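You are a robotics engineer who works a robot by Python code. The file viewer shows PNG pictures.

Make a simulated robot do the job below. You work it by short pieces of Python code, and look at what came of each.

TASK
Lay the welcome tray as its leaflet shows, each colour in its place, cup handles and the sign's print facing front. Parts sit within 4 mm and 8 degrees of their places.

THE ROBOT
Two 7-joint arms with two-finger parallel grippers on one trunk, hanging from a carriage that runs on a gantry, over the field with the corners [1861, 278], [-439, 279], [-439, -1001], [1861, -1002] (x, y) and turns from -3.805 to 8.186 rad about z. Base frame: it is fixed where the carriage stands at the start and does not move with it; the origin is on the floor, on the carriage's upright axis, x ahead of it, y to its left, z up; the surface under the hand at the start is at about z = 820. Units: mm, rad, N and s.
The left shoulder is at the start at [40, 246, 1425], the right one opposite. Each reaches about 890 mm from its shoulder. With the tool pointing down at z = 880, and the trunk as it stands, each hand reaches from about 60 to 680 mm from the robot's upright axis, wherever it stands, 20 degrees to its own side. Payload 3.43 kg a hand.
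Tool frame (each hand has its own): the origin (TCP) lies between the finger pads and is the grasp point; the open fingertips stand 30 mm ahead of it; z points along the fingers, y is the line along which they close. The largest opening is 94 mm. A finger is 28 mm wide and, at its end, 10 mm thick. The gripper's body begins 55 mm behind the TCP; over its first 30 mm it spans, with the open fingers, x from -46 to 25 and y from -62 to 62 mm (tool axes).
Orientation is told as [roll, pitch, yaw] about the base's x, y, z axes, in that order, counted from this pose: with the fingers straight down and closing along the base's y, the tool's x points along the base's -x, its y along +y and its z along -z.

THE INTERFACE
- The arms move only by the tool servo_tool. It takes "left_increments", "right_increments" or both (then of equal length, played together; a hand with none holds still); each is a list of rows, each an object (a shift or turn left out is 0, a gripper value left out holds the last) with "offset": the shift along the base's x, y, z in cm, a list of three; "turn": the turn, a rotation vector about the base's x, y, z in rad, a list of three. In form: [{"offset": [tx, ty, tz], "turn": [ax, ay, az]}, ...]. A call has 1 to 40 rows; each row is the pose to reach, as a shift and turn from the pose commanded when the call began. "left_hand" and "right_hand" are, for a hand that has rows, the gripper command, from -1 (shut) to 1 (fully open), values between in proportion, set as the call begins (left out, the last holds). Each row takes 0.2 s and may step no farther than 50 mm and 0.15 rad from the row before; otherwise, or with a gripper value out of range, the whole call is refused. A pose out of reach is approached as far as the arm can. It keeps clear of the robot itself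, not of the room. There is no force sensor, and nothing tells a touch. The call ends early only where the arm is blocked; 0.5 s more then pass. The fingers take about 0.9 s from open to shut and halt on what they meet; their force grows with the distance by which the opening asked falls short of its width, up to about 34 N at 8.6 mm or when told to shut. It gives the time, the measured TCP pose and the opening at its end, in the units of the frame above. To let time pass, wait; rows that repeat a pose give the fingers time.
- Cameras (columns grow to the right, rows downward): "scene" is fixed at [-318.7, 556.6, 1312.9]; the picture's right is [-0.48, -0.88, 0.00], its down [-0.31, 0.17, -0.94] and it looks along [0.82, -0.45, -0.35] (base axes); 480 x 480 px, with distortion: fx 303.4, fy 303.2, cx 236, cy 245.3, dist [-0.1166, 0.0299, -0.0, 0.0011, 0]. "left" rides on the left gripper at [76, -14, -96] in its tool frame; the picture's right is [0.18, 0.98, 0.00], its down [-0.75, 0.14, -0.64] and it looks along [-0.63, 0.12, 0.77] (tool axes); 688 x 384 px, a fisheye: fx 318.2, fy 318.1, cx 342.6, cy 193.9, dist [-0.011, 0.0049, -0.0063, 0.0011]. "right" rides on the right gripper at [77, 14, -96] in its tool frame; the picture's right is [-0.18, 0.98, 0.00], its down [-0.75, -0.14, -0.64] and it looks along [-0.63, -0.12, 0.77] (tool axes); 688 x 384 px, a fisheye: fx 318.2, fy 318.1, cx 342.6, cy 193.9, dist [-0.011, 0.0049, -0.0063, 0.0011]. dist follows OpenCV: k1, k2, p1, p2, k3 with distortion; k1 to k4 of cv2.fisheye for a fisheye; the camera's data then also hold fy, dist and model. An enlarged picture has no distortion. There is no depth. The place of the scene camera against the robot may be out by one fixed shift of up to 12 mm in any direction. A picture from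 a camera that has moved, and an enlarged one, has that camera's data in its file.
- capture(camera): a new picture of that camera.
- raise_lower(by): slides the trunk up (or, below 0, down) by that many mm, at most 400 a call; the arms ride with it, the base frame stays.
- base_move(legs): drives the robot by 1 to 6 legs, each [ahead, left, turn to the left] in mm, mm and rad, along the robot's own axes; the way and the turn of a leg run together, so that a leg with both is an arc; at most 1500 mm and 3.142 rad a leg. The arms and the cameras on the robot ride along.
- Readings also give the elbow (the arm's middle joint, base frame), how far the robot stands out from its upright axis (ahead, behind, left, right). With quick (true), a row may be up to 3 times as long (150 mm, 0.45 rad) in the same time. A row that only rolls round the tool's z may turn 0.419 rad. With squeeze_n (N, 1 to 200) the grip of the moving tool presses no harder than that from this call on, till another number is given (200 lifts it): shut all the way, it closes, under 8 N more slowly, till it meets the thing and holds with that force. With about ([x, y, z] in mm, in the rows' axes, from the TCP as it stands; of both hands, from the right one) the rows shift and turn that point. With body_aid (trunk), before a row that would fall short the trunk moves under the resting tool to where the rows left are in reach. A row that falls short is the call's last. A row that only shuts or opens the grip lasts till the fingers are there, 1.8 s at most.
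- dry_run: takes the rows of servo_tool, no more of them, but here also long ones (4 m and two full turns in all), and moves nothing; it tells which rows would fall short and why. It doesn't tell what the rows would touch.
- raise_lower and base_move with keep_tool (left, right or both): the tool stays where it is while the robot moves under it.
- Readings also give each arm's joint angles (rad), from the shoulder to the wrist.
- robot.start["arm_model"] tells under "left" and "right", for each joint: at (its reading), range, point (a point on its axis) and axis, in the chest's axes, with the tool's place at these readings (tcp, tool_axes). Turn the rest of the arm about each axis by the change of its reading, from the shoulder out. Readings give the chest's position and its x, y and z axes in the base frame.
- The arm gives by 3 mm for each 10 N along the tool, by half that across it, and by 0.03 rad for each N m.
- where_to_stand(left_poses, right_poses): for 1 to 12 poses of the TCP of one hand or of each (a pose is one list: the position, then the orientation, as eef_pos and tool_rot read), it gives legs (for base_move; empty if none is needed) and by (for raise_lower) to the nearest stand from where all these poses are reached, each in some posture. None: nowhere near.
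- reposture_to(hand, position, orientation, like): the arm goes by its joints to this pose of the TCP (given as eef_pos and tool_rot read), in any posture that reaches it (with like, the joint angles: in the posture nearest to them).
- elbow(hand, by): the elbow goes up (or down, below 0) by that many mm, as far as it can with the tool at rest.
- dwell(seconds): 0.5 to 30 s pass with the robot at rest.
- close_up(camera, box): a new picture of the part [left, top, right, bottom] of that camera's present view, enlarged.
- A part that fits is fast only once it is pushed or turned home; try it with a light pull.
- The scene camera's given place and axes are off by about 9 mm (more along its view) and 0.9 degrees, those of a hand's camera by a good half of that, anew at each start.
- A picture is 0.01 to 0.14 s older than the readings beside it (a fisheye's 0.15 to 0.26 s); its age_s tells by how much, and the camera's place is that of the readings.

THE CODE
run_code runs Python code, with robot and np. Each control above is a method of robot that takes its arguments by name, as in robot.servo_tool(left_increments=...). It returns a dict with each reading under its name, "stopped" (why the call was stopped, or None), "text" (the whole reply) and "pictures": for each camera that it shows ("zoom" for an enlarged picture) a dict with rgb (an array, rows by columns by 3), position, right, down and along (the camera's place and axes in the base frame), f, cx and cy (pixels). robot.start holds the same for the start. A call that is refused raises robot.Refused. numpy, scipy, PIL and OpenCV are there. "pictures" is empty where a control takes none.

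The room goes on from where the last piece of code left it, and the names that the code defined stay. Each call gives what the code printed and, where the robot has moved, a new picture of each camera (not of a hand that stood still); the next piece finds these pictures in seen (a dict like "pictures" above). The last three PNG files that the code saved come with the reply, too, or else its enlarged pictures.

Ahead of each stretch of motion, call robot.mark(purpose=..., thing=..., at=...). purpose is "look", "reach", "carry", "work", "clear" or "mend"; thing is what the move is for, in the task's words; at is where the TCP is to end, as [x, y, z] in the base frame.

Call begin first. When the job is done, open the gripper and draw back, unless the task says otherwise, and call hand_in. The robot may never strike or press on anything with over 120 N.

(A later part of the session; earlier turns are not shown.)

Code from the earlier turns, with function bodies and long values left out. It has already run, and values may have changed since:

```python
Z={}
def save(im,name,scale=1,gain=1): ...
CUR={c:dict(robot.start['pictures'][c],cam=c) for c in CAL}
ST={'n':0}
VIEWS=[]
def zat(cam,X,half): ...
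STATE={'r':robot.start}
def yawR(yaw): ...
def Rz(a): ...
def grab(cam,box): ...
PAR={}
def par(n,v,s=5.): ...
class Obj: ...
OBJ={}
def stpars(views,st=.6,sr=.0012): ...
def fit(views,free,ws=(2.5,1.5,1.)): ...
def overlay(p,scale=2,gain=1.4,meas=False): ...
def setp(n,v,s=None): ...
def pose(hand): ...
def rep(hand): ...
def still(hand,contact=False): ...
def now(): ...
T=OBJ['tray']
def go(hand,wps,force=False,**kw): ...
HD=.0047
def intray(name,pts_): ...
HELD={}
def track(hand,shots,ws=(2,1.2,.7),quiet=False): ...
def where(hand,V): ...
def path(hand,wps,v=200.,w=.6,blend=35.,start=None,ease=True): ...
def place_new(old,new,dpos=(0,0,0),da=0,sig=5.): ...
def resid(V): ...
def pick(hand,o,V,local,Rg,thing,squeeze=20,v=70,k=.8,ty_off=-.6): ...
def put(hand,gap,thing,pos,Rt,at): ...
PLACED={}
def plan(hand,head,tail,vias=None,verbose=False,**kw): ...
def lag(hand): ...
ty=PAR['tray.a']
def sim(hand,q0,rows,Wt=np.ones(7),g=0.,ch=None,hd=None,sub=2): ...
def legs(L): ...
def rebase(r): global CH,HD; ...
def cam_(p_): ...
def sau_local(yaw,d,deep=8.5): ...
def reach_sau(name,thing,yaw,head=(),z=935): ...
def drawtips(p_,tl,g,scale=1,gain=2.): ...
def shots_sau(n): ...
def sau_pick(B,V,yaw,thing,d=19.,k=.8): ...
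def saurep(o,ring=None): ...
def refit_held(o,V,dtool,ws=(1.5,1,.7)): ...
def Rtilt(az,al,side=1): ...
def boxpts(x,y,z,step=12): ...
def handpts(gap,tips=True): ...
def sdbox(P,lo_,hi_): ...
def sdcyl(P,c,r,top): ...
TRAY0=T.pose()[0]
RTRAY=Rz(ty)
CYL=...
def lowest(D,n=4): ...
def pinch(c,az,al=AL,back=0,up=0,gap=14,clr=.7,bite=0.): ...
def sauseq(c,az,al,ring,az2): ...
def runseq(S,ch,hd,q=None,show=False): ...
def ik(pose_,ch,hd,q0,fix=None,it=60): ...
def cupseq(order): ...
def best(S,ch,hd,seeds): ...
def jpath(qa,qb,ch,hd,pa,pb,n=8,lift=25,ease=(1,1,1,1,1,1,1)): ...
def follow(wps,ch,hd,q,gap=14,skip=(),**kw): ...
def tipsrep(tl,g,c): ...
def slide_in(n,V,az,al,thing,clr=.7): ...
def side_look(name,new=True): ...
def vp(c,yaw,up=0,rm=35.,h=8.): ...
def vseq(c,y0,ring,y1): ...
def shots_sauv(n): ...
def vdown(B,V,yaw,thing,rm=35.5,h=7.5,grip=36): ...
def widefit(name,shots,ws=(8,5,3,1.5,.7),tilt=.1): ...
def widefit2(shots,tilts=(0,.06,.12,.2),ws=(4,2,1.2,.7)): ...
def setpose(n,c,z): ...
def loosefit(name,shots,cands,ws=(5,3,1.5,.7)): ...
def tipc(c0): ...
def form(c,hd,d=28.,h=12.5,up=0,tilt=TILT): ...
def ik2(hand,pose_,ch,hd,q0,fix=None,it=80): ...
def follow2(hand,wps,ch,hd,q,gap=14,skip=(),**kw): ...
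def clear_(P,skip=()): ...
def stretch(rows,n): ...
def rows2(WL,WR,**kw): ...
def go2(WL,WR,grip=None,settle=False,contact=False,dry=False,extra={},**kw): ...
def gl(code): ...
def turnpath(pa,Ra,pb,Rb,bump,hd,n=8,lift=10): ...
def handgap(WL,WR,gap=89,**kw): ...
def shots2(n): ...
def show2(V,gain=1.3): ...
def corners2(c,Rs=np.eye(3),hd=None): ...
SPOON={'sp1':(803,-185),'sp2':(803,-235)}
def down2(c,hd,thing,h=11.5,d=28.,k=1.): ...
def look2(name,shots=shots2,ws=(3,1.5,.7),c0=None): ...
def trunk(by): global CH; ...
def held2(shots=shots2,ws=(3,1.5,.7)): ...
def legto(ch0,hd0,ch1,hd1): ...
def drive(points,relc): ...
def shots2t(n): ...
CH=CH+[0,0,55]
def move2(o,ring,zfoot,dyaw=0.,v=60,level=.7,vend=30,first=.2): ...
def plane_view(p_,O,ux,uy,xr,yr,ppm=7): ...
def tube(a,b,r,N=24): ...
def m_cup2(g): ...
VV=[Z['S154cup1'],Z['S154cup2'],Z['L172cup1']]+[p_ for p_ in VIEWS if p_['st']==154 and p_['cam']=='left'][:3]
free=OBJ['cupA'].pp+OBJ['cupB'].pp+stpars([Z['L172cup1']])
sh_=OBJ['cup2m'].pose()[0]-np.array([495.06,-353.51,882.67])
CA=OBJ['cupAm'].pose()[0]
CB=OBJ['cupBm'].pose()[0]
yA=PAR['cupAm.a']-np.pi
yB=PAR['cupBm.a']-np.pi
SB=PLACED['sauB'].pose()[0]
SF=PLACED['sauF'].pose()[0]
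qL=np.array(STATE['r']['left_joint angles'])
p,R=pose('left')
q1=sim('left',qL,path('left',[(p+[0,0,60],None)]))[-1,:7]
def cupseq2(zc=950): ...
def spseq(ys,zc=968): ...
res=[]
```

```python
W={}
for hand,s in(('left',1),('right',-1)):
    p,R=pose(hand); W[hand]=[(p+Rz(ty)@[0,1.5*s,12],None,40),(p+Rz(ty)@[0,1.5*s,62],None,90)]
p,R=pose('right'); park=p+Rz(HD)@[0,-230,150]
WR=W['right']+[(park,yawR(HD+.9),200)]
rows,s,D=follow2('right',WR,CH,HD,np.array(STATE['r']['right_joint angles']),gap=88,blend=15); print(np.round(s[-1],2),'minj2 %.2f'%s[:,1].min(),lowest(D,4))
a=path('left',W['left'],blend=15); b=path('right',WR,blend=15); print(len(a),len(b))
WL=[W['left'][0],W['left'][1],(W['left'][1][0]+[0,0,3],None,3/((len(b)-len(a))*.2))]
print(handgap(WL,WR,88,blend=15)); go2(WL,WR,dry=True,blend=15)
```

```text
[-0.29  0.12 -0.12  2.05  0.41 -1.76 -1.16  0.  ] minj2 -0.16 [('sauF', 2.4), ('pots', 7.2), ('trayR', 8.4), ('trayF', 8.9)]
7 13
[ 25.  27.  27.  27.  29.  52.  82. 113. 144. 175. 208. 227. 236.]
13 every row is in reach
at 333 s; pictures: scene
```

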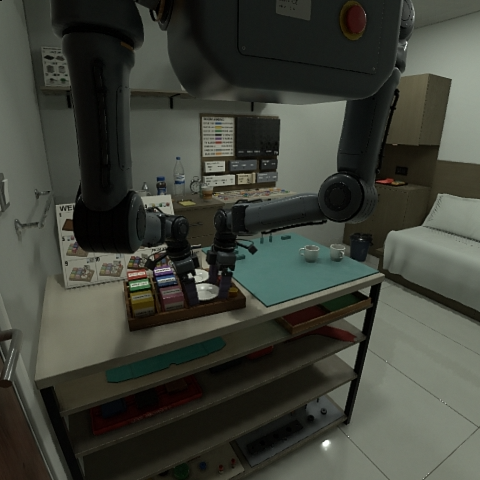

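```python
robot.mark(purpose='clear',thing='second saucer',at=list(map(float,WL[-1][0])))
go2(WL,WR,blend=15)
def cup_tool(c,yaw,deep=21): return c+[0,0,30-deep]-yawR(yaw)@[0,-.5,0],yawR(yaw)
tg,Rg=cup_tool(CA,yA); robot.mark(purpose='reach',thing='first cup',at=list(map(float,tg)))
r=robot.base_move(legs=[legto(CH,HD,[235,-425],HD)]); print(r['stopped']); rebase(r); rep('right')
def shots_cup0(n):
    zat('left',[n.W([10,0,-15])],46); grab('left',[150,0,540,200]); zat('scene',[n.W([0,0,-25])],60)
def reach_cup(name,thing,yaw,head=(),z=950):
    tg,Rg=cup_tool(OBJ[name].pose()[0],yaw); kw=dict(blend=20,w=.7)
    wps=plan('left',list(head),[(np.r_[tg[:2],z],Rg),(tg+[0,0,33],None,70),(tg,None,60)],vias=[0,40,-40,80,-80],**kw)[:-1]
    rows,s,D=follow2('left',wps,CH,HD,np.array(STATE['r']['left_joint angles']),gap=76,**kw); print(np.round(s[-1],2),lowest(D,3)); assert min(D.values())>8
    robot.mark(purpose='reach',thing=thing,at=list(map(float,tg)))
    go('left',wps,grip=74,settle=True,**kw)
    n=place_new(name,name+'^%d'%ST['n'],sig=2.); shots_cup0(n); V=now(); r=fit(V,stpars(V)+n.pp,ws=(3,1.5,.7)); resid(V); where('left',V)
    print(r,np.round(n.pose()[0],2),'handle %.3f'%PAR[n.name+'.a']); save(np.hstack([overlay(V[0],1,1.3),overlay(V[-1],688/480,1.3)[:688,:688]]),'a.png'); return n,V
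CYL['cup1']=(CA[:2],30,883); CYL['cup2']=(CB[:2],30,883); CYL['h1']=(CA[:2]+40*np.array([np.cos(.82),np.sin(.82)]),11,877); CYL['h2']=(CB[:2]+40*np.array([np.cos(2.85),np.sin(2.85)]),11,877)
B,V=reach_cup('cupAm','first cup',yA)
```

```text
t 336.0 left meas [444.9 305.1 953.1] [-0.0007 -0.1713 -1.6755] aim [444.1 305.2 953.7] gap 86.9 q [-0.15 -0.04 -0.19  1.65 -0.85 -1.44 -0.59]
t 336.0 right meas [ 421.   -19.1 1039. ] [0.005  0.0002 0.8414] aim [ 420.5  -21.2 1038.3] gap 87.2 q [-0.29  0.12 -0.14  2.05  0.43 -1.77 -1.15]
None
chest [ 246.  -429.9 1528.4] -0.034107240431569576
t 340.6 left meas [ 581.  -370.7  952.8] [-0.0022 -0.1706 -1.6532] aim [ 581.  -370.7  952.8] gap 86.9 q [-0.15 -0.04 -0.19  1.64 -0.85 -1.44 -0.59]
t 340.6 right meas [ 565.  -696.3 1038.8] [0.0053 0.001  0.8639] aim [ 565.  -696.3 1038.8] gap 87.2 q [-0.29  0.12 -0.13  2.05  0.43 -1.77 -1.15]
way 0 200
[-0.2   0.3  -0.28  1.72 -1.04 -1.31 -0.93  0.  ] [('cup1', 13.9), ('h1', 38.9), ('cup2', 38.9)]
t 343.4 left meas [ 539.4 -252.8  925.8] [-0.0013  0.001  -2.3231] aim [ 538.1 -252.4  924.8] gap 75.4 q [-0.2   0.3  -0.27  1.72 -1.05 -1.31 -0.92]
{'cupAm^233': (636, 0.06), 'cupBm': (146, 0.17)}
seen-aim [ 1.81 -1.1   0.47] [ 0.0003 -0.0015 -0.0011]
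(782, 0.067) [ 538.45 -252.46  882.51] handle 0.812
at 343 s; pictures: scene, right, left, a.png
```

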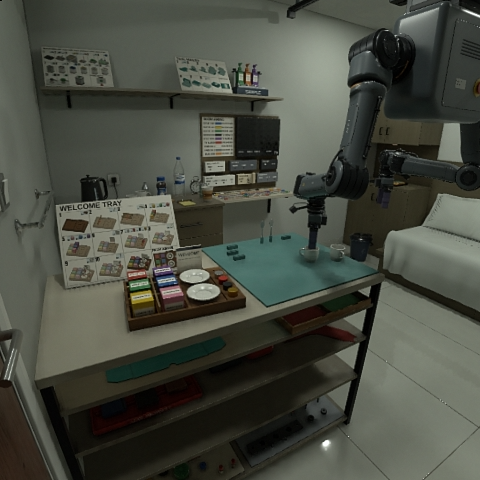

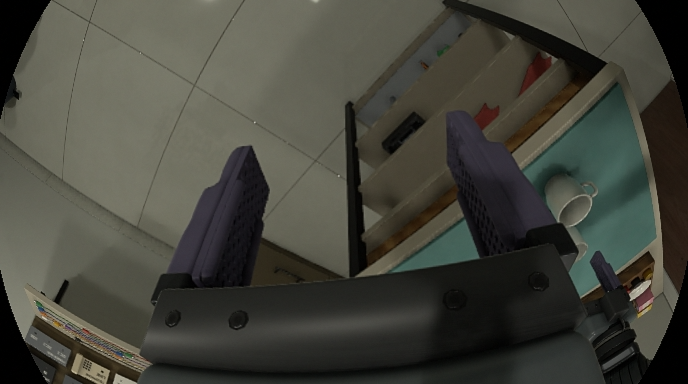

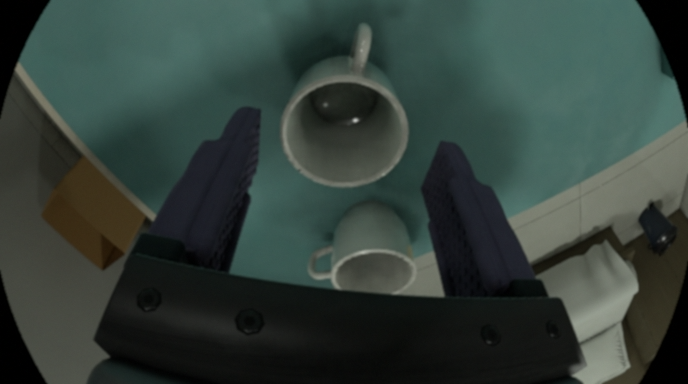

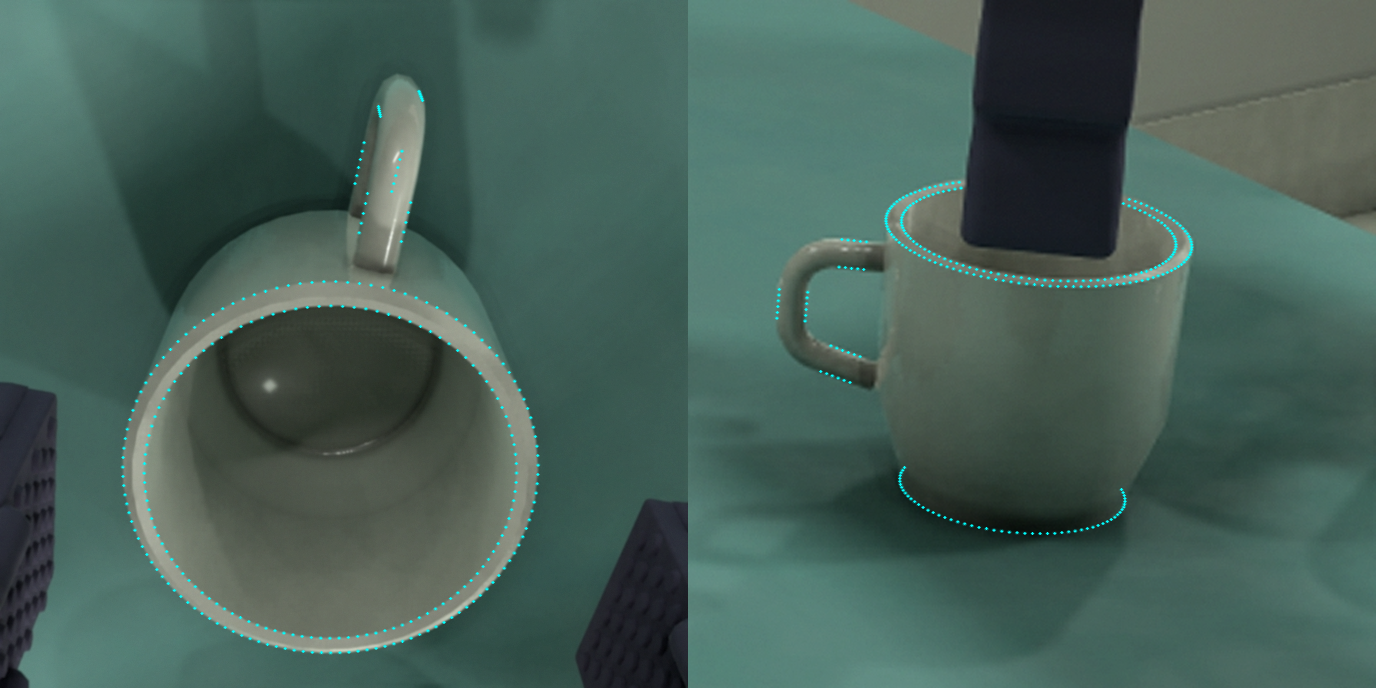

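```python
WELL=6.5
def shots_cup(n):
    zat('left',[n.W([10,0,-15])],48); grab('left',[400,0,670,220]); grab('left',[60,0,330,220]); zat('scene',[T.W([0,-60,0])],140); zat('scene',[n.W([0,0,-30])],68)
def cuprep(o,S):
    c,R=o.pose(); f=intray(o.name,[[0,0,-PAR['Ch']]])[0]; s=RTRAY.T@(S-TRAY0)
    print(o.name,'foot in tray',np.round(f,2),'saucer',np.round(s[:2],2),'tilt',np.round(RTRAY.T@R[:,2],3)[:2],'handle off %.1f deg'%np.degrees((np.arctan2(R[1,0],R[0,0])-ty)%(2*np.pi)-np.pi))
def cup_carry(B,V,S,thing,z=954):
    yaw=PAR[B.name+'.a']-np.pi
    pick('left',B,V,[0,0,9],yawR(yaw),thing,squeeze=20,ty_off=-.5)
    g=STATE['r']['left_finger_gap']; assert 54<g<62,g
    p,R=pose('left'); rel_=HELD['left'][1]; tR=yawR(ty); tp=S+[0,0,-17.5+WELL+PAR['Ch']+9]-tR@rel_[0]; kw=dict(blend=20,w=.7)
    wps=plan('left',[(np.r_[p[:2],z],None,130)],[(np.r_[tp[:2],z],tR),(tp,None,50),(tp-[0,0,9],None,40)],vias=[0,40,-40,80,120],**kw)[:-1]
    rows,s,D=follow2('left',wps,CH,HD,np.array(STATE['r']['left_joint angles']),gap=60,skip=('cup1','h1') if B.name[3]=='A' else ('cup2','h2'),**kw); print(np.round(s[-1],2),lowest(D,3)); assert min(D.values())>8
    robot.mark(purpose='carry',thing=thing,at=list(map(float,tp-[0,0,9])))
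    go('left',wps,settle=True,**kw)
    o,V=track('left',shots_cup,ws=(4,2,1.2,.7)); cuprep(o,S); where('left',V); resid(V)
    save(np.hstack([overlay(V[0],1,1.3),overlay(V[-1],688/480,1.3)[:688,:688]]),'a.png'); return o,V
o,V=cup_carry(B,V,SB,'first cup')
```

```text
t 344.7 left meas [ 539.1 -252.8  891.9] [-0.0013 -0.001  -2.3322] aim [ 537.5 -251.8  891.1] gap 74.5 q [-0.14  0.39 -0.43  1.62 -0.86 -1.2  -0.97]
t 346.1 left meas [ 539.3 -252.9  892.1] [-0.0009 -0.0009 -2.3323] aim [ 537.5 -251.8  891.1] gap 59.0 q [-0.14  0.39 -0.43  1.62 -0.86 -1.19 -0.97]
way 0 200
[ 0.1   0.46  0.95  0.89 -0.65 -1.27 -0.45  0.  ] [('sign', 28.4), ('boxes', 31.1), ('div', 32.9)]
t 351.7 left meas [551.2 242.5 929.7] [ 0.0043  0.0029 -0.1026] aim [551.8 243.5 929.4] gap 59.0 q [ 0.12  0.41  0.99  0.94 -0.5  -1.32 -0.62]
(5563, 0.113) in hand [-0.51 -0.48  9.18] slip [-0.51  0.02  0.18] [ 0.006  -0.0115  0.0023] stn [ 1.5   0.78 -0.06]
cupAm^233~237 foot in tray [ 57.12 -59.05   9.73] saucer [ 56.43 -58.79] tilt [-0.008  0.003] handle off 0.0 deg
seen-aim [-0.16 -0.07  0.31] [0.0026 0.0027 0.0026]
{'blue!': (550, 0.12), 'cupAm^233~237': (561, 0.13), 'purple!': (334, 0.09), 'sauB!': (345, 0.12), 'sh1!': (139, 0.13), 'sign!': (28, 0.09), 'tray': (1880, 0.14), 'green!': (201, 0.06), 'long4': (130, 0.07), 'pink!': (603, 0.11), 'red!': (139, 0.14), 'sauF!': (338, 0.04), 'sh2!': (171, 0.06), 'yellow2!': (81, 0.1), 'black!': (15, 0.54), 'rpot!': (14, 0.4), 'silver!': (22, 0.26), 'ypot!': (12, 0.16)}
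at 352 s; pictures: scene, left, a.png
```

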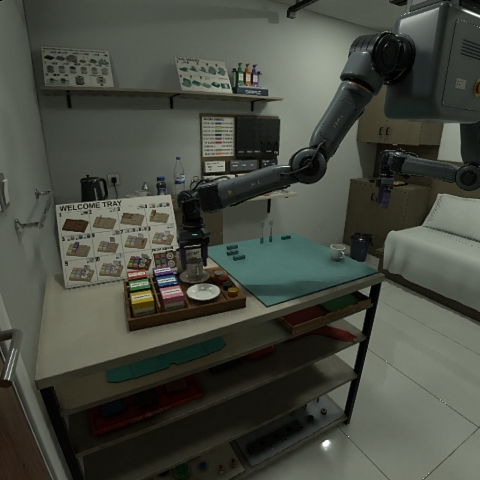

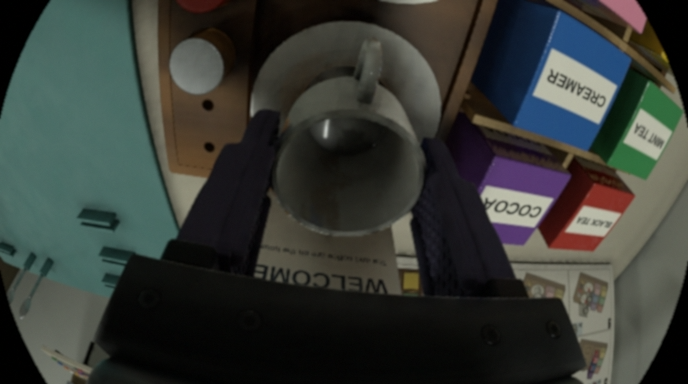

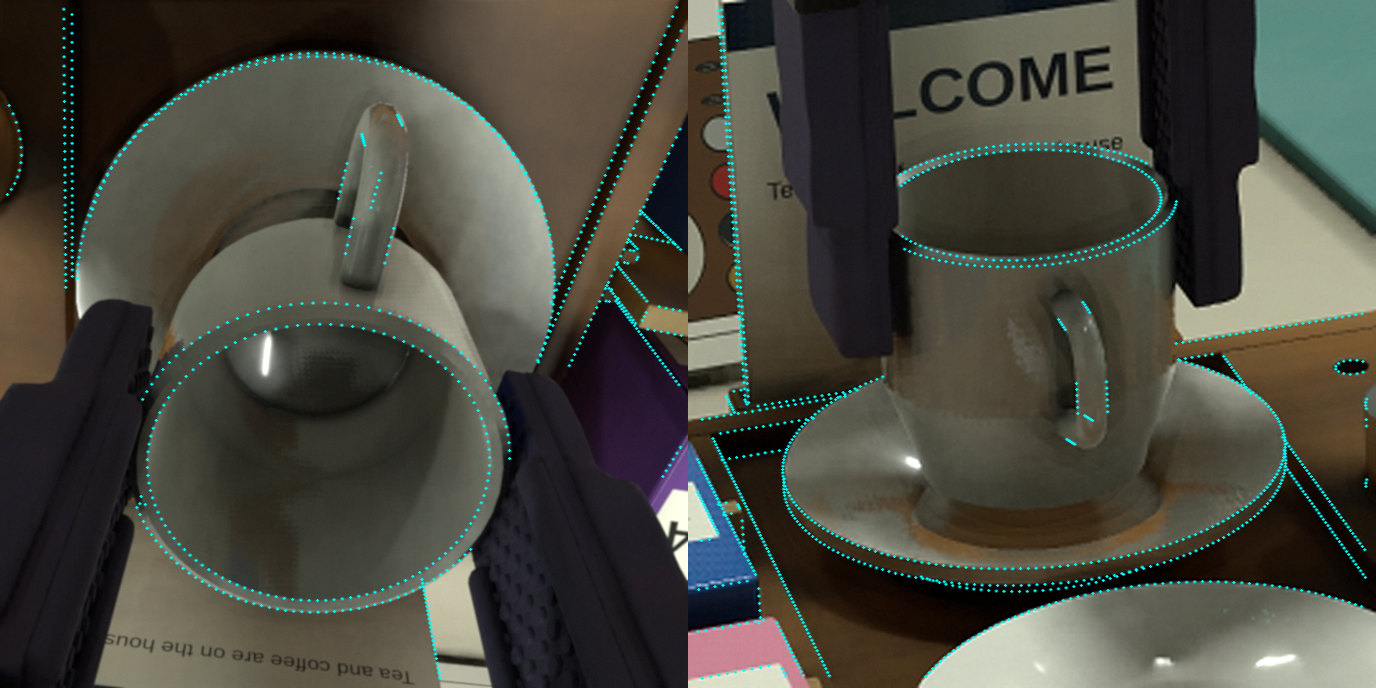

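```python
def cup_down(o,S,ring,thing):
    f=intray(o.name,[[0,0,-PAR['Ch']]])[0]; s=RTRAY.T@(S-TRAY0); tx=.7*s[:2]+.3*np.array([PAR[ring],PAR['Try']]); e,_=lag('left'); p,R=pose('left')
    Ro=o.pose()[1]; dy=-((np.arctan2(Ro[1,0],Ro[0,0])-ty)%(2*np.pi)-np.pi)
    d=RTRAY@np.r_[tx-f[:2],0]+.3*e*[1,1,0]; dz=f[2]-(s[2]-17.5+WELL)+.4
    robot.mark(purpose='carry',thing=thing,at=list(map(float,p+d-[0,0,dz])))
    go('left',[(p+d-[0,0,2.5],Rz(dy)@R,12),(p+d-[0,0,dz],None,18)],blend=10,settle=True,contact=True,ease=False)
    o,V=track('left',shots_cup,ws=(2,1.2,.7)); cuprep(o,S); where('left',V)
    save(np.hstack([overlay(V[0],1,1.3),overlay(V[-1],688/480,1.3)[:688,:688]]),'a.png'); return o,V
o,V=cup_down(o,SB,'Tr1','first cup')
```

```text
t 353.4 left meas [550.4 243.7 919.9] [ 0.0036  0.0029 -0.1019] aim [551.  244.1 919.8] gap 59.0 q [ 0.12  0.43  0.97  0.89 -0.48 -1.28 -0.63]
(5447, 0.11) in hand [-0.63 -0.49  9.36] slip [-0.12 -0.01  0.18] [ 0.0005 -0.      0.001 ] stn [-0.03  0.79 -0.16]
cupAm^233~239 foot in tray [ 56.31 -58.57  -0.09] saucer [ 56.43 -58.79] tilt [-0.008  0.004] handle off -0.0 deg
seen-aim [-0.19 -0.04  0.24] [0.0022 0.0029 0.0035]
at 353 s; pictures: scene, left, a.png
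```

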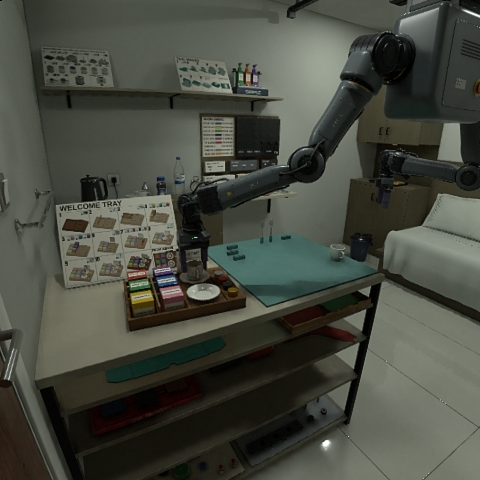

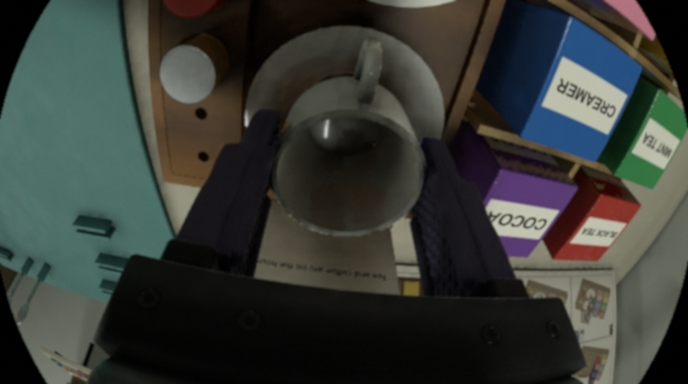

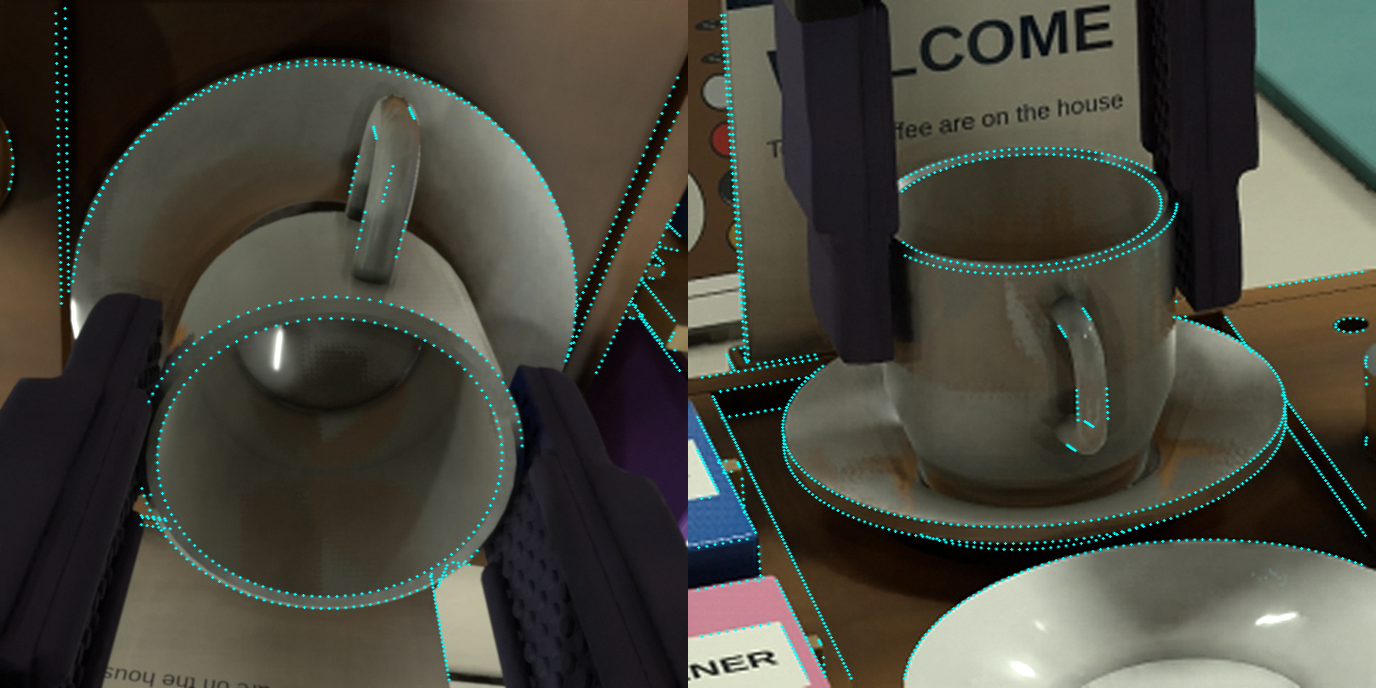

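```python
p,R=pose('left'); go('left',[(p-[0,0,1.4],None,8)],contact=True,settle=True)
o,V=track('left',shots_cup,ws=(2,1.2,.7)); cuprep(o,SB); where('left',V)
c,Ro=o.pose(); PLACED['cupA']=put('left',74,'first cup',c,Rz(ty+np.pi),p+[0,0,45])
CYL.pop('cup1'); CYL.pop('h1'); CYL['cupA']=(c[:2],30,c[2]+.5); CYL['hA']=((c+RTRAY@[-40,0,0])[:2],11,c[2]-5)
n=PLACED['cupA']; still('left',True); shots_cup(n); V=now(); print(fit(V,stpars(V)+n.pp,ws=(2,1.2,.7))); cuprep(n,SB)
```

```text
t 354.2 left meas [550.5 243.9 919.8] [ 0.0007  0.0032 -0.1035] aim [551.  244.1 918.4] gap 59.0 q [ 0.12  0.43  0.97  0.88 -0.48 -1.28 -0.63]
(5440, 0.113) in hand [-0.6  -0.47  9.35] slip [ 0.02  0.02 -0.01] [-0.0009 -0.0011 -0.0011] stn [-0.1   0.73 -0.16]
cupAm^233~241 foot in tray [ 56.42 -58.42  -0.23] saucer [ 56.43 -58.79] tilt [-0.01   0.005] handle off 0.0 deg
seen-aim [-0.14  0.18  1.49] [0.0002 0.0026 0.0031]
t 355.0 left meas [549.8 243.7 919.1] [ 0.0004  0.0033 -0.1036] aim [551.  244.1 918.4] gap 74.4 q [ 0.12  0.43  0.97  0.88 -0.48 -1.27 -0.63]
t 355.5 left meas [549.7 243.8 919.1] [ 0.0016  0.0034 -0.1036] aim [551.  244.1 918.4] gap 74.4 q [ 0.12  0.43  0.97  0.88 -0.48 -1.27 -0.63]
(5678, 0.116)
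cupAm! foot in tray [ 55.96 -57.91  -0.44] saucer [ 56.43 -58.79] tilt [0. 0.] handle off 0.3 deg
at 356 s; pictures: scene, left, 1683_zoom.png, 1684_zoom.png, 1685_zoom.png
```

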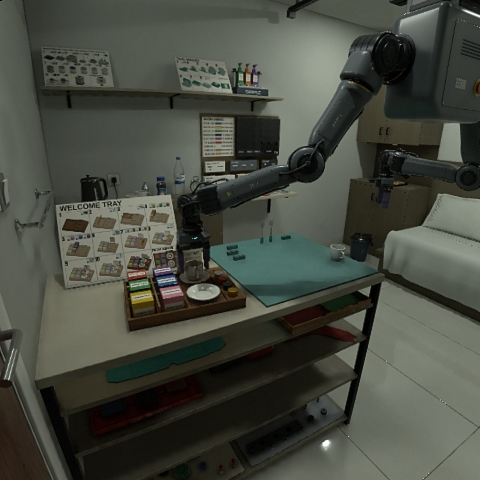

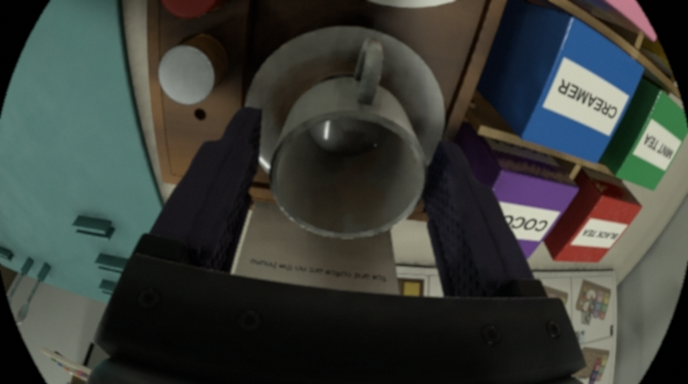

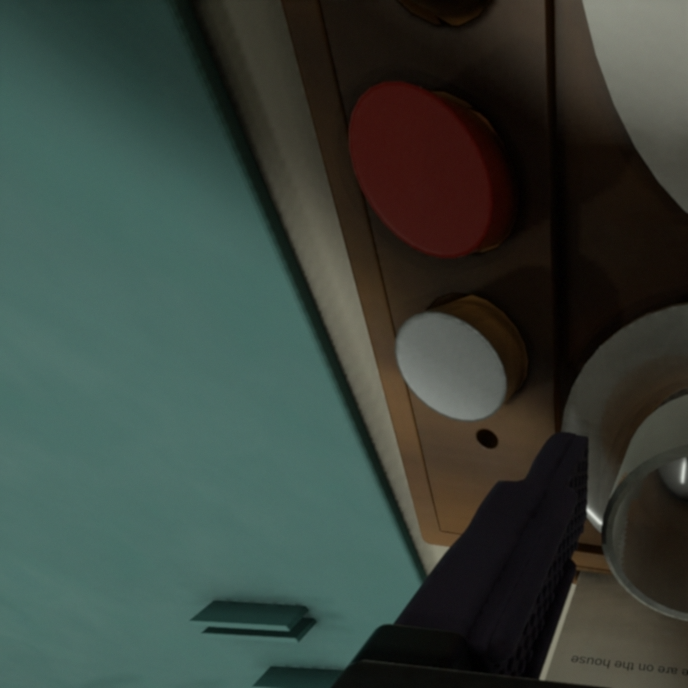

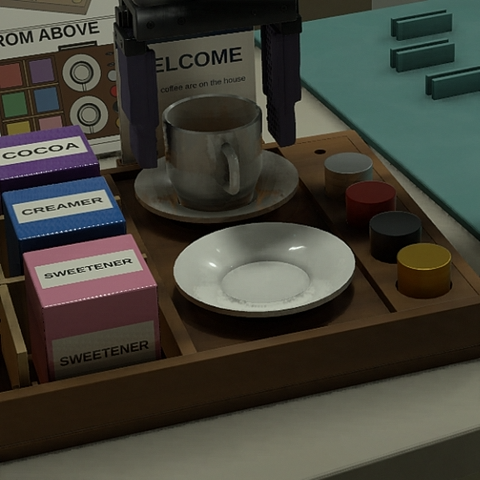

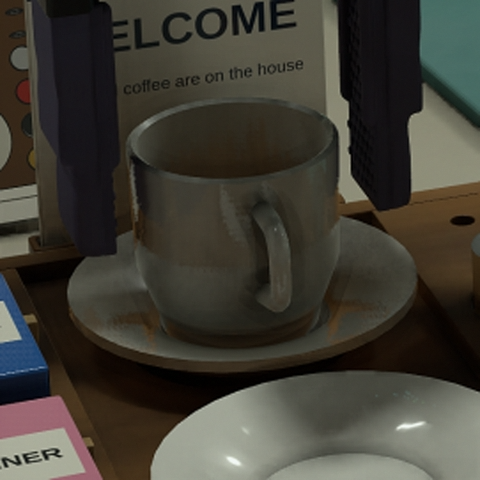

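```python
WELL=5.5
p,R=pose('left')
_clear1=clear_
def reach_cup(name,thing,yaw,head=(),z=950):
    tg,Rg=cup_tool(OBJ[name].pose()[0],yaw); kw=dict(blend=20,w=.7)
    wps=plan('left',list(head),[(np.r_[tg[:2],z],Rg),(tg+[0,0,33],None,70),(tg,None,60)],vias=[0,40,-40,80,-80],**kw)[:-1]
    rows,s,D=follow2('left',wps,CH,HD,np.array(STATE['r']['left_joint angles']),gap=74,**kw); print(np.round(s[-1],2),lowest(D,4)); assert min(D.values())>4
    robot.mark(purpose='reach',thing=thing,at=list(map(float,tg)))
    go('left',wps,settle=True,**kw)
    n=place_new(name,name+'^%d'%ST['n'],sig=2.); shots_cup0(n); V=now(); r=fit(V,stpars(V)+n.pp,ws=(3,1.5,.7)); resid(V); where('left',V)
    print(r,np.round(n.pose()[0],2),'handle %.3f'%PAR[n.name+'.a']); save(np.hstack([overlay(V[0],1,1.3),overlay(V[-1],688/480,1.3)[:688,:688]]),'a.png'); return n,V
B,V=reach_cup('cupBm','second cup',yB,[(np.r_[p[:2],962],None,110)],z=948)
```

```text
way 0 200
[-0.27  0.22 -0.62  1.77 -0.1  -1.42  0.5   0.  ] [('cupA', 6.1), ('cup2', 13.4), ('boxes', 23.5), ('div', 29.5)]
t 360.5 left meas [ 497.6 -354.9  924.1] [-0.0021 -0.0021 -0.2873] aim [ 497.8 -355.5  924.6] gap 74.4 q [-0.28  0.22 -0.62  1.77 -0.09 -1.42  0.48]
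{'cupBm^245': (601, 0.07)}
seen-aim [ 0.08  1.12 -1.27] [-0.0004 -0.0022  0.    ]
(601, 0.07) [ 497.25 -355.59  882.68] handle 2.851
at 361 s; pictures: scene, left, a.png
```

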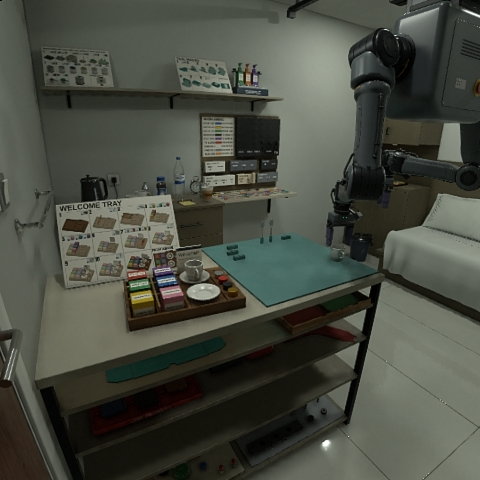

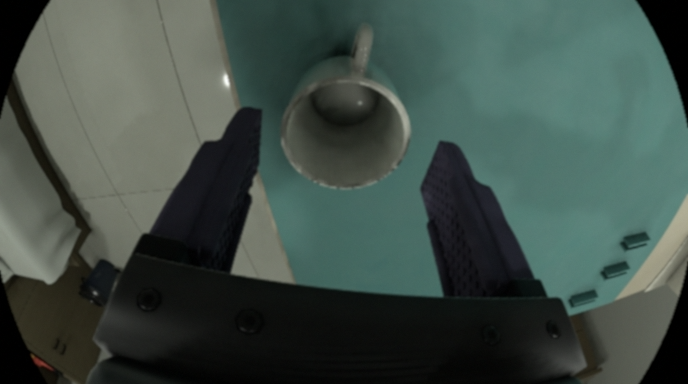

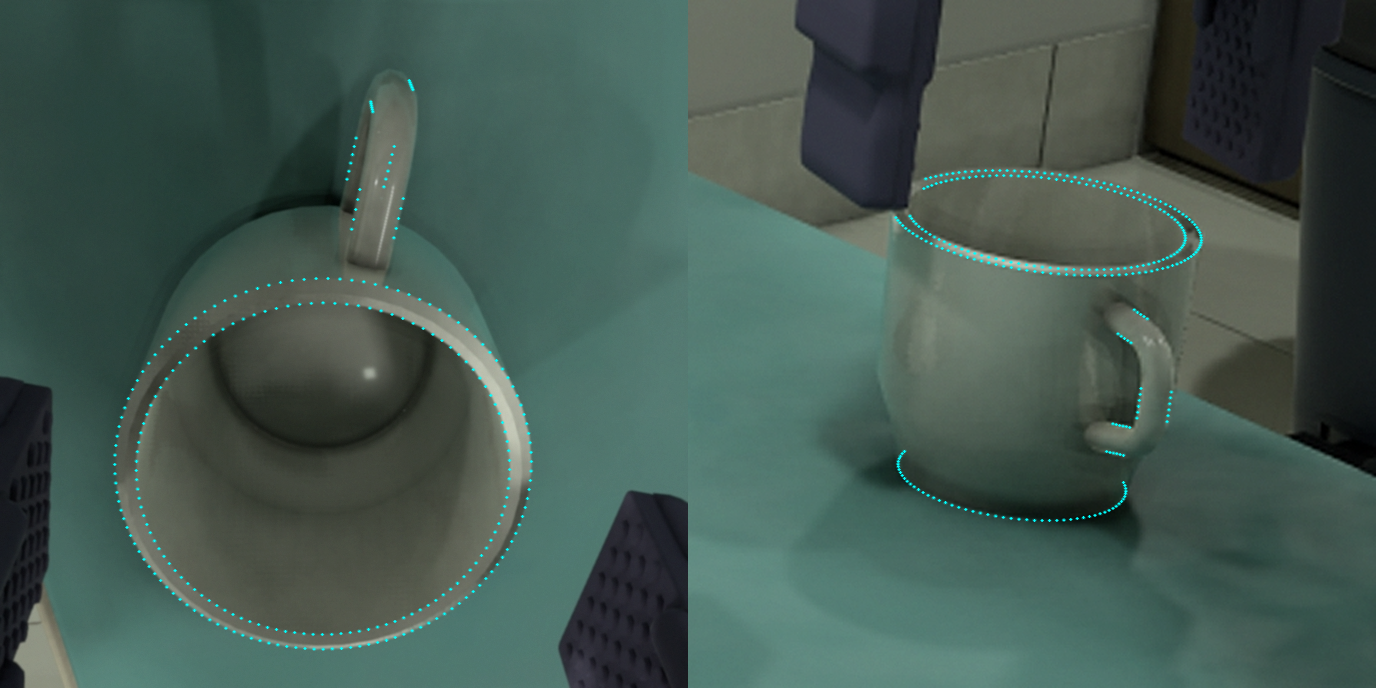

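```python
o,V=cup_carry(B,V,SF,'second cup',z=956)
```

```text
t 362.6 left meas [ 497.  -355.7  892. ] [-0.0025 -0.0017 -0.2872] aim [ 497.2 -356.   892.7] gap 74.4 q [-0.25  0.22 -0.64  1.66 -0.08 -1.33  0.49]
t 363.7 left meas [ 496.9 -355.7  891.9] [-0.0025 -0.0017 -0.2872] aim [ 497.2 -356.   892.7] gap 59.5 q [-0.25  0.22 -0.64  1.66 -0.08 -1.33  0.49]
way 0 200
[-0.03  0.32  1.26  1.09 -0.61 -1.35 -0.75  0.  ] [('boxes', 28.7), ('div', 30.7), ('sauF', 32.1)]
t 369.6 left meas [440.9 258.5 928.5] [-0.0025  0.0016 -0.1096] aim [440.4 257.8 928.4] gap 59.5 q [-0.09  0.42  1.18  1.01 -0.88 -1.25 -0.42]
(5131, 0.14) in hand [-0.56 -0.43  9.73] slip [-0.56  0.07  0.73] [ 0.0062 -0.0084  0.0053] stn [-0.17 -0.05 -0.39]
cupBm^245~249 foot in tray [-54.6  -56.38   8.3 ] saucer [-56.1  -56.42] tilt [-0.008  0.008] handle off -0.5 deg
seen-aim [0.43 0.38 0.36] [-0.0019  0.0006 -0.0028]
{'cupAm!': (102, 0.12), 'cupBm^245~249': (624, 0.14), 'pink!': (695, 0.13), 'purple!': (188, 0.08), 'sauB!': (127, 0.15), 'sauF!': (396, 0.06), 'sh1!': (34, 0.13), 'sh2!': (56, 0.16), 'tray': (2108, 0.18), 'blue!': (289, 0.11), 'green!': (18, 0.45), 'long4': (129, 0.07), 'yellow2!': (279, 0.14), 'black!': (30, 0.22), 'rpot!': (22, 0.15), 'ypot!': (15, 0.15), 'sign!': (6, 0.04), 'silver!': (13, 0.3)}
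at 370 s; pictures: scene, left, a.png
```

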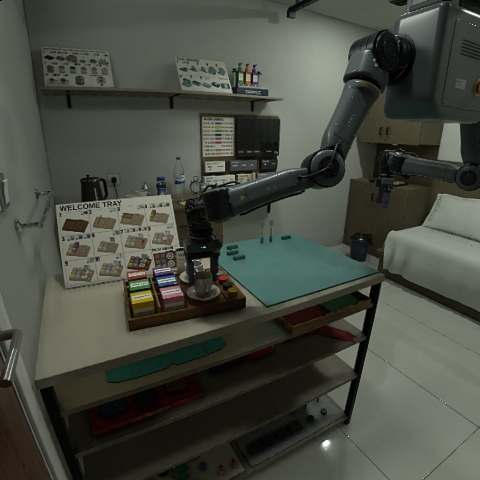

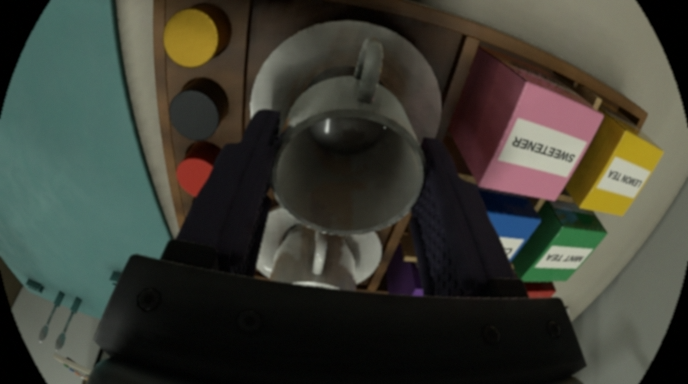

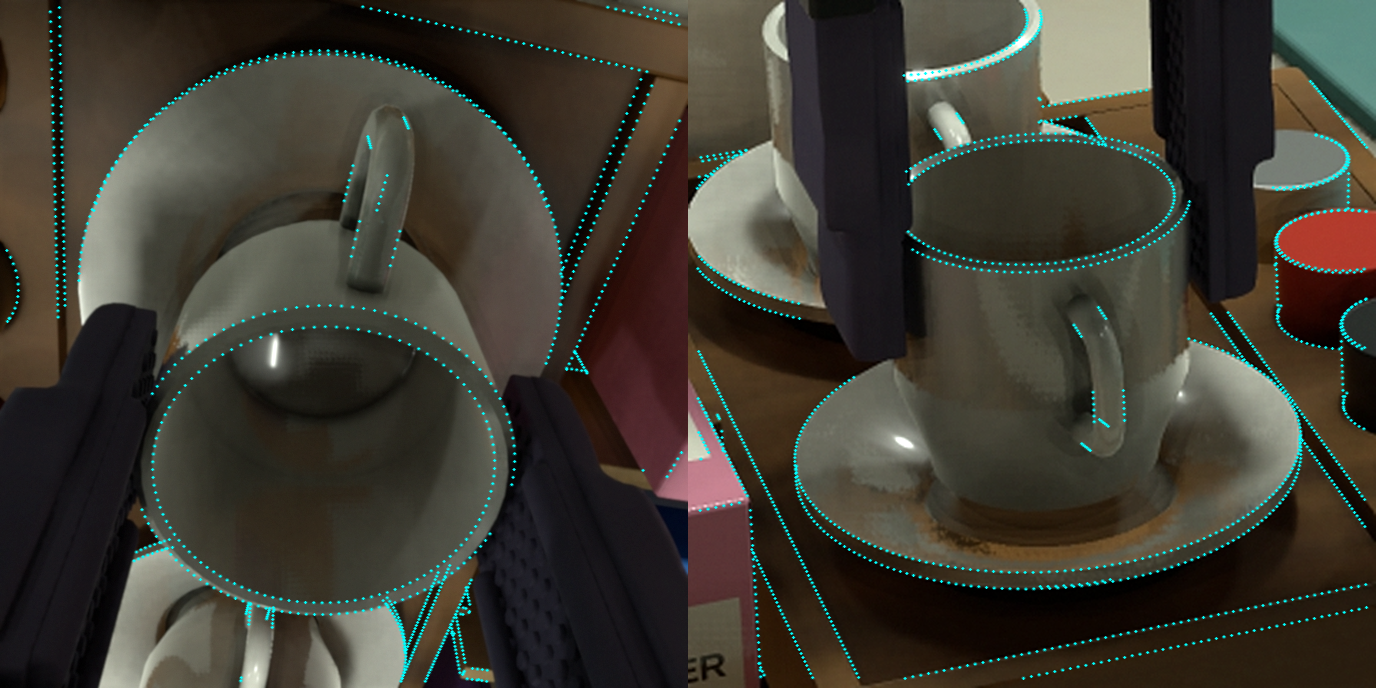

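```python
o,V=cup_down(o,SF,'Tr2','second cup')
```

```text
t 371.2 left meas [438.3 257.4 919.8] [-0.0023 -0.0013 -0.1   ] aim [439.  257.6 919.4] gap 59.5 q [-0.1   0.42  1.16  0.98 -0.85 -1.22 -0.43]
(5105, 0.14) in hand [-0.61 -0.42  9.74] slip [-0.05  0.01  0.01] [-0.0003  0.0014 -0.0003] stn [ 0.96  1.   -0.8 ]
cupBm^245~251 foot in tray [-56.64 -56.31  -0.22] saucer [-56.1  -56.42] tilt [-0.008  0.009] handle off 0.0 deg
seen-aim [-0.33  0.81  0.84] [-0.0024 -0.0008 -0.0028]
at 371 s; pictures: scene, left, a.png
```

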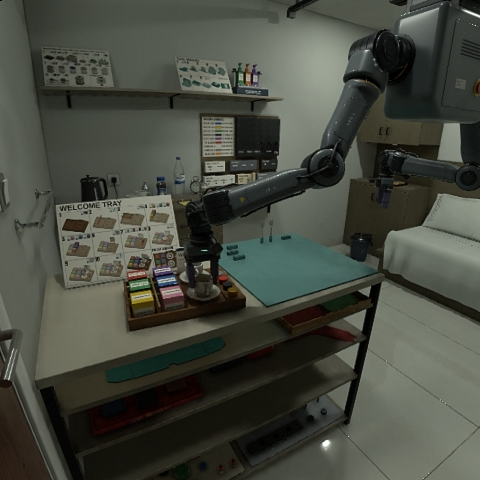

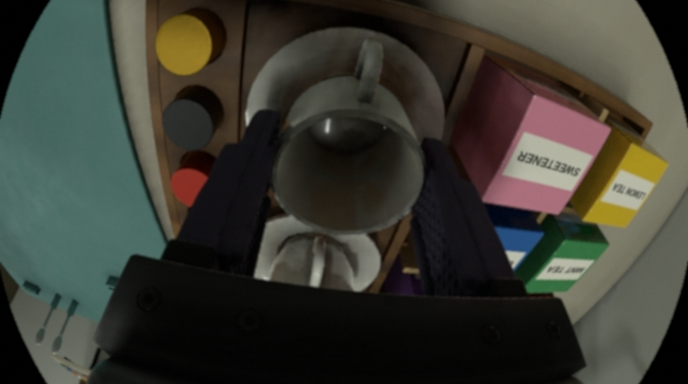

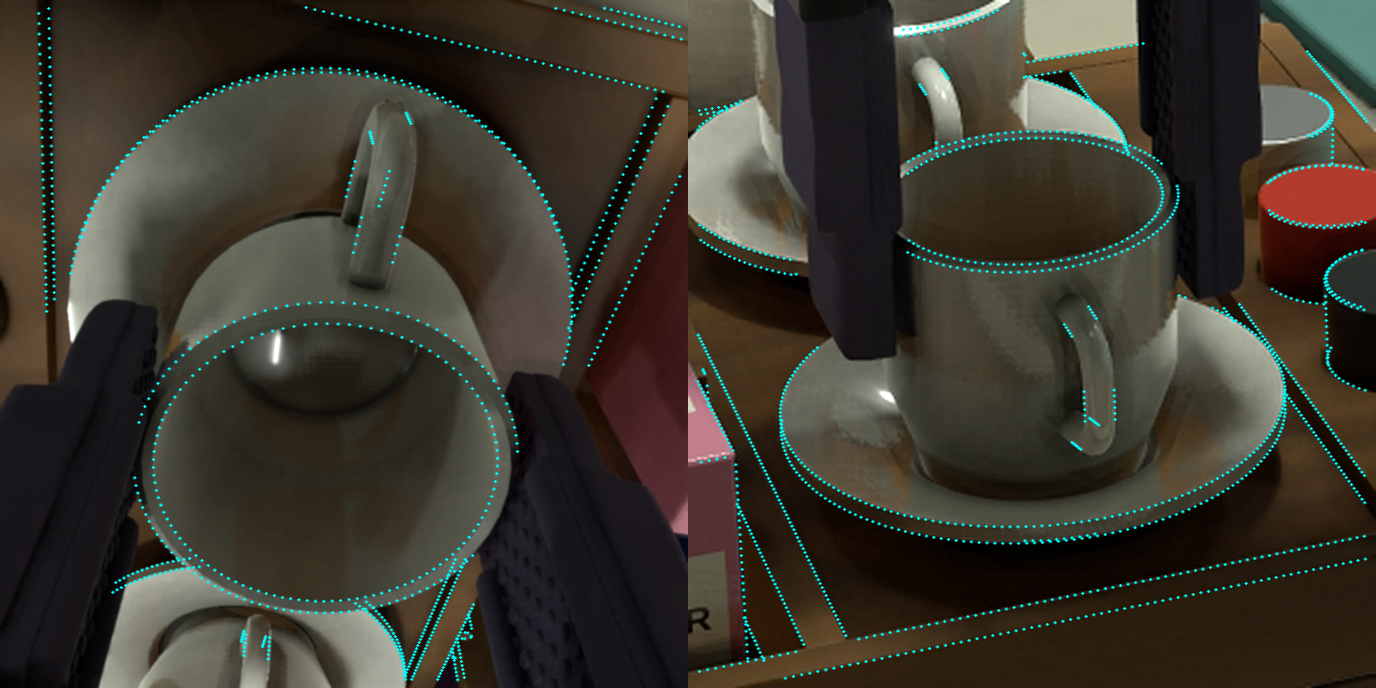

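```python
p,R=pose('left'); c,Ro=o.pose(); PLACED['cupB']=put('left',74,'second cup',c,Rz(ty+np.pi),np.r_[p[:2],962])
CYL.pop('cup2'); CYL.pop('h2'); CYL['cupB']=(c[:2],30,c[2]+.5); CYL['hB']=((c+RTRAY@[-40,0,0])[:2],11,c[2]-5)
go('left',[(np.r_[p[:2],962],None,110)],settle=True)
n=PLACED['cupB']; shots_cup(n); V=now(); print(fit(V,stpars(V)+n.pp,ws=(2,1.2,.7))); cuprep(n,SF)
s1=zat('scene',[[803,-210,885]],62); s2=zat('left',[[803,-210,885]],70)
r=robot.capture(camera='right'); CUR['right']=dict(r['pictures']['right'],cam='right')
save(np.hstack([plane_view(Z['L174sp1'],[800.5,-182,900],np.array([0,-1.,0]),np.array([0,0,1.]),(-20,70),(-60,45),6),plane_view(s1,[803,-185,900],np.array([0,-1.,0]),np.array([0,0,1.]),(-20,70),(-60,45),6)]),'a.png')
qL=np.array(STATE['r']['left_joint angles'])
def spseq(ys,zg=940): return legs([(np.array(a),T.W([PAR[k],PAR['Thy'],0]),zg,zg+2,zg+48,ys,ty+ys) for a,k in((SPOON['sp2'],'Ts1'),(SPOON['sp1'],'Ts2'))])
for ys in(1.57,-1.57): print(ys,runseq(spseq(ys),CH,HD,qL,show=ys>0)[:2])
```

```text
t 372.0 left meas [439.5 257.8 919.2] [-0.0022 -0.0007 -0.101 ] aim [439.  257.6 919.4] gap 74.1 q [-0.1   0.42  1.15  0.98 -0.85 -1.22 -0.43]
t 373.4 left meas [438.5 258.1 961.7] [-0.0018 -0.0011 -0.1011] aim [438.9 257.7 962. ] gap 74.1 q [-0.05  0.38  1.3   1.12 -1.02 -1.39 -0.37]
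(5663, 0.146)
cupBm! foot in tray [-56.77 -55.81  -0.39] saucer [-56.1  -56.42] tilt [0. 0.] handle off 0.2 deg
0 [ 803 -235  988] [ 0.37 -0.03 -0.07  1.16  0.14 -1.53  1.54] elbow [ 445. -204. 1224.] j5 [ 725. -237. 1181.] m 0.12
1 [ 803 -235  940] [ 0.41 -0.05 -0.05  0.97  0.13 -1.38  1.54] elbow [ 456. -209. 1230.] j5 [ 726. -237. 1145.] m 0.10
2 [ 803 -235  988] [ 0.37 -0.04 -0.07  1.16  0.15 -1.53  1.54] elbow [ 445. -205. 1224.] j5 [ 725. -237. 1181.] m 0.11
3 [582. 160. 988.] [ 0.11  0.14  0.95  1.42 -0.23 -1.6   0.77] elbow [ 350. -115. 1200.] j5 [ 521.  111. 1176.] m 0.15
4 [582. 160. 942.] [ 0.1   0.17  0.92  1.27 -0.22 -1.46  0.78] elbow [ 348. -106. 1202.] j5 [ 521.  112. 1141.] m 0.32
5 [582. 160. 988.] [ 0.11  0.14  0.95  1.42 -0.24 -1.6   0.78] elbow [ 350. -115. 1200.] j5 [ 521.  111. 1176.] m 0.29
6 [ 803 -185  988] [ 0.36  0.    0.02  1.17  0.12 -1.53  1.47] elbow [ 444. -189. 1223.] j5 [ 725. -193. 1181.] m 0.15
7 [ 803 -185  940] [ 0.4  -0.    0.04  0.99  0.1  -1.38  1.47] elbow [ 454. -191. 1228.] j5 [ 727. -193. 1145.] m 0.15
8 [ 803 -185  988] [ 0.36  0.    0.02  1.17  0.12 -1.53  1.46] elbow [ 444. -189. 1223.] j5 [ 725. -193. 1181.] m 0.15
9 [553. 163. 988.] [ 0.07  0.1   1.01  1.48 -0.24 -1.61  0.73] elbow [ 338. -125. 1196.] j5 [ 495.  111. 1175.] m 0.18
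10 [553. 163. 942.] [ 0.06  0.13  0.98  1.33 -0.23 -1.47  0.74] elbow [ 334. -116. 1198.] j5 [ 495.  112. 1140.] m 0.28
11 [553. 163. 988.] [ 0.07  0.1   1.02  1.48 -0.25 -1.61  0.73] elbow [ 338. -125. 1196.] j5 [ 495.  111. 1175.] m 0.25
1.57 (0.1, ['0:j2 0.12', '1:j2 0.10', '2:j2 0.11', '3:j2 0.15', '7:j2 0.15'])
-1.57 (-1.0, ['3:j1 -1.00', '5:j5 0.02', '6:j5 0.00', '9:j1 -1.00', '11:j5 0.00'])
at 373 s; pictures: scene, left, a.png
```

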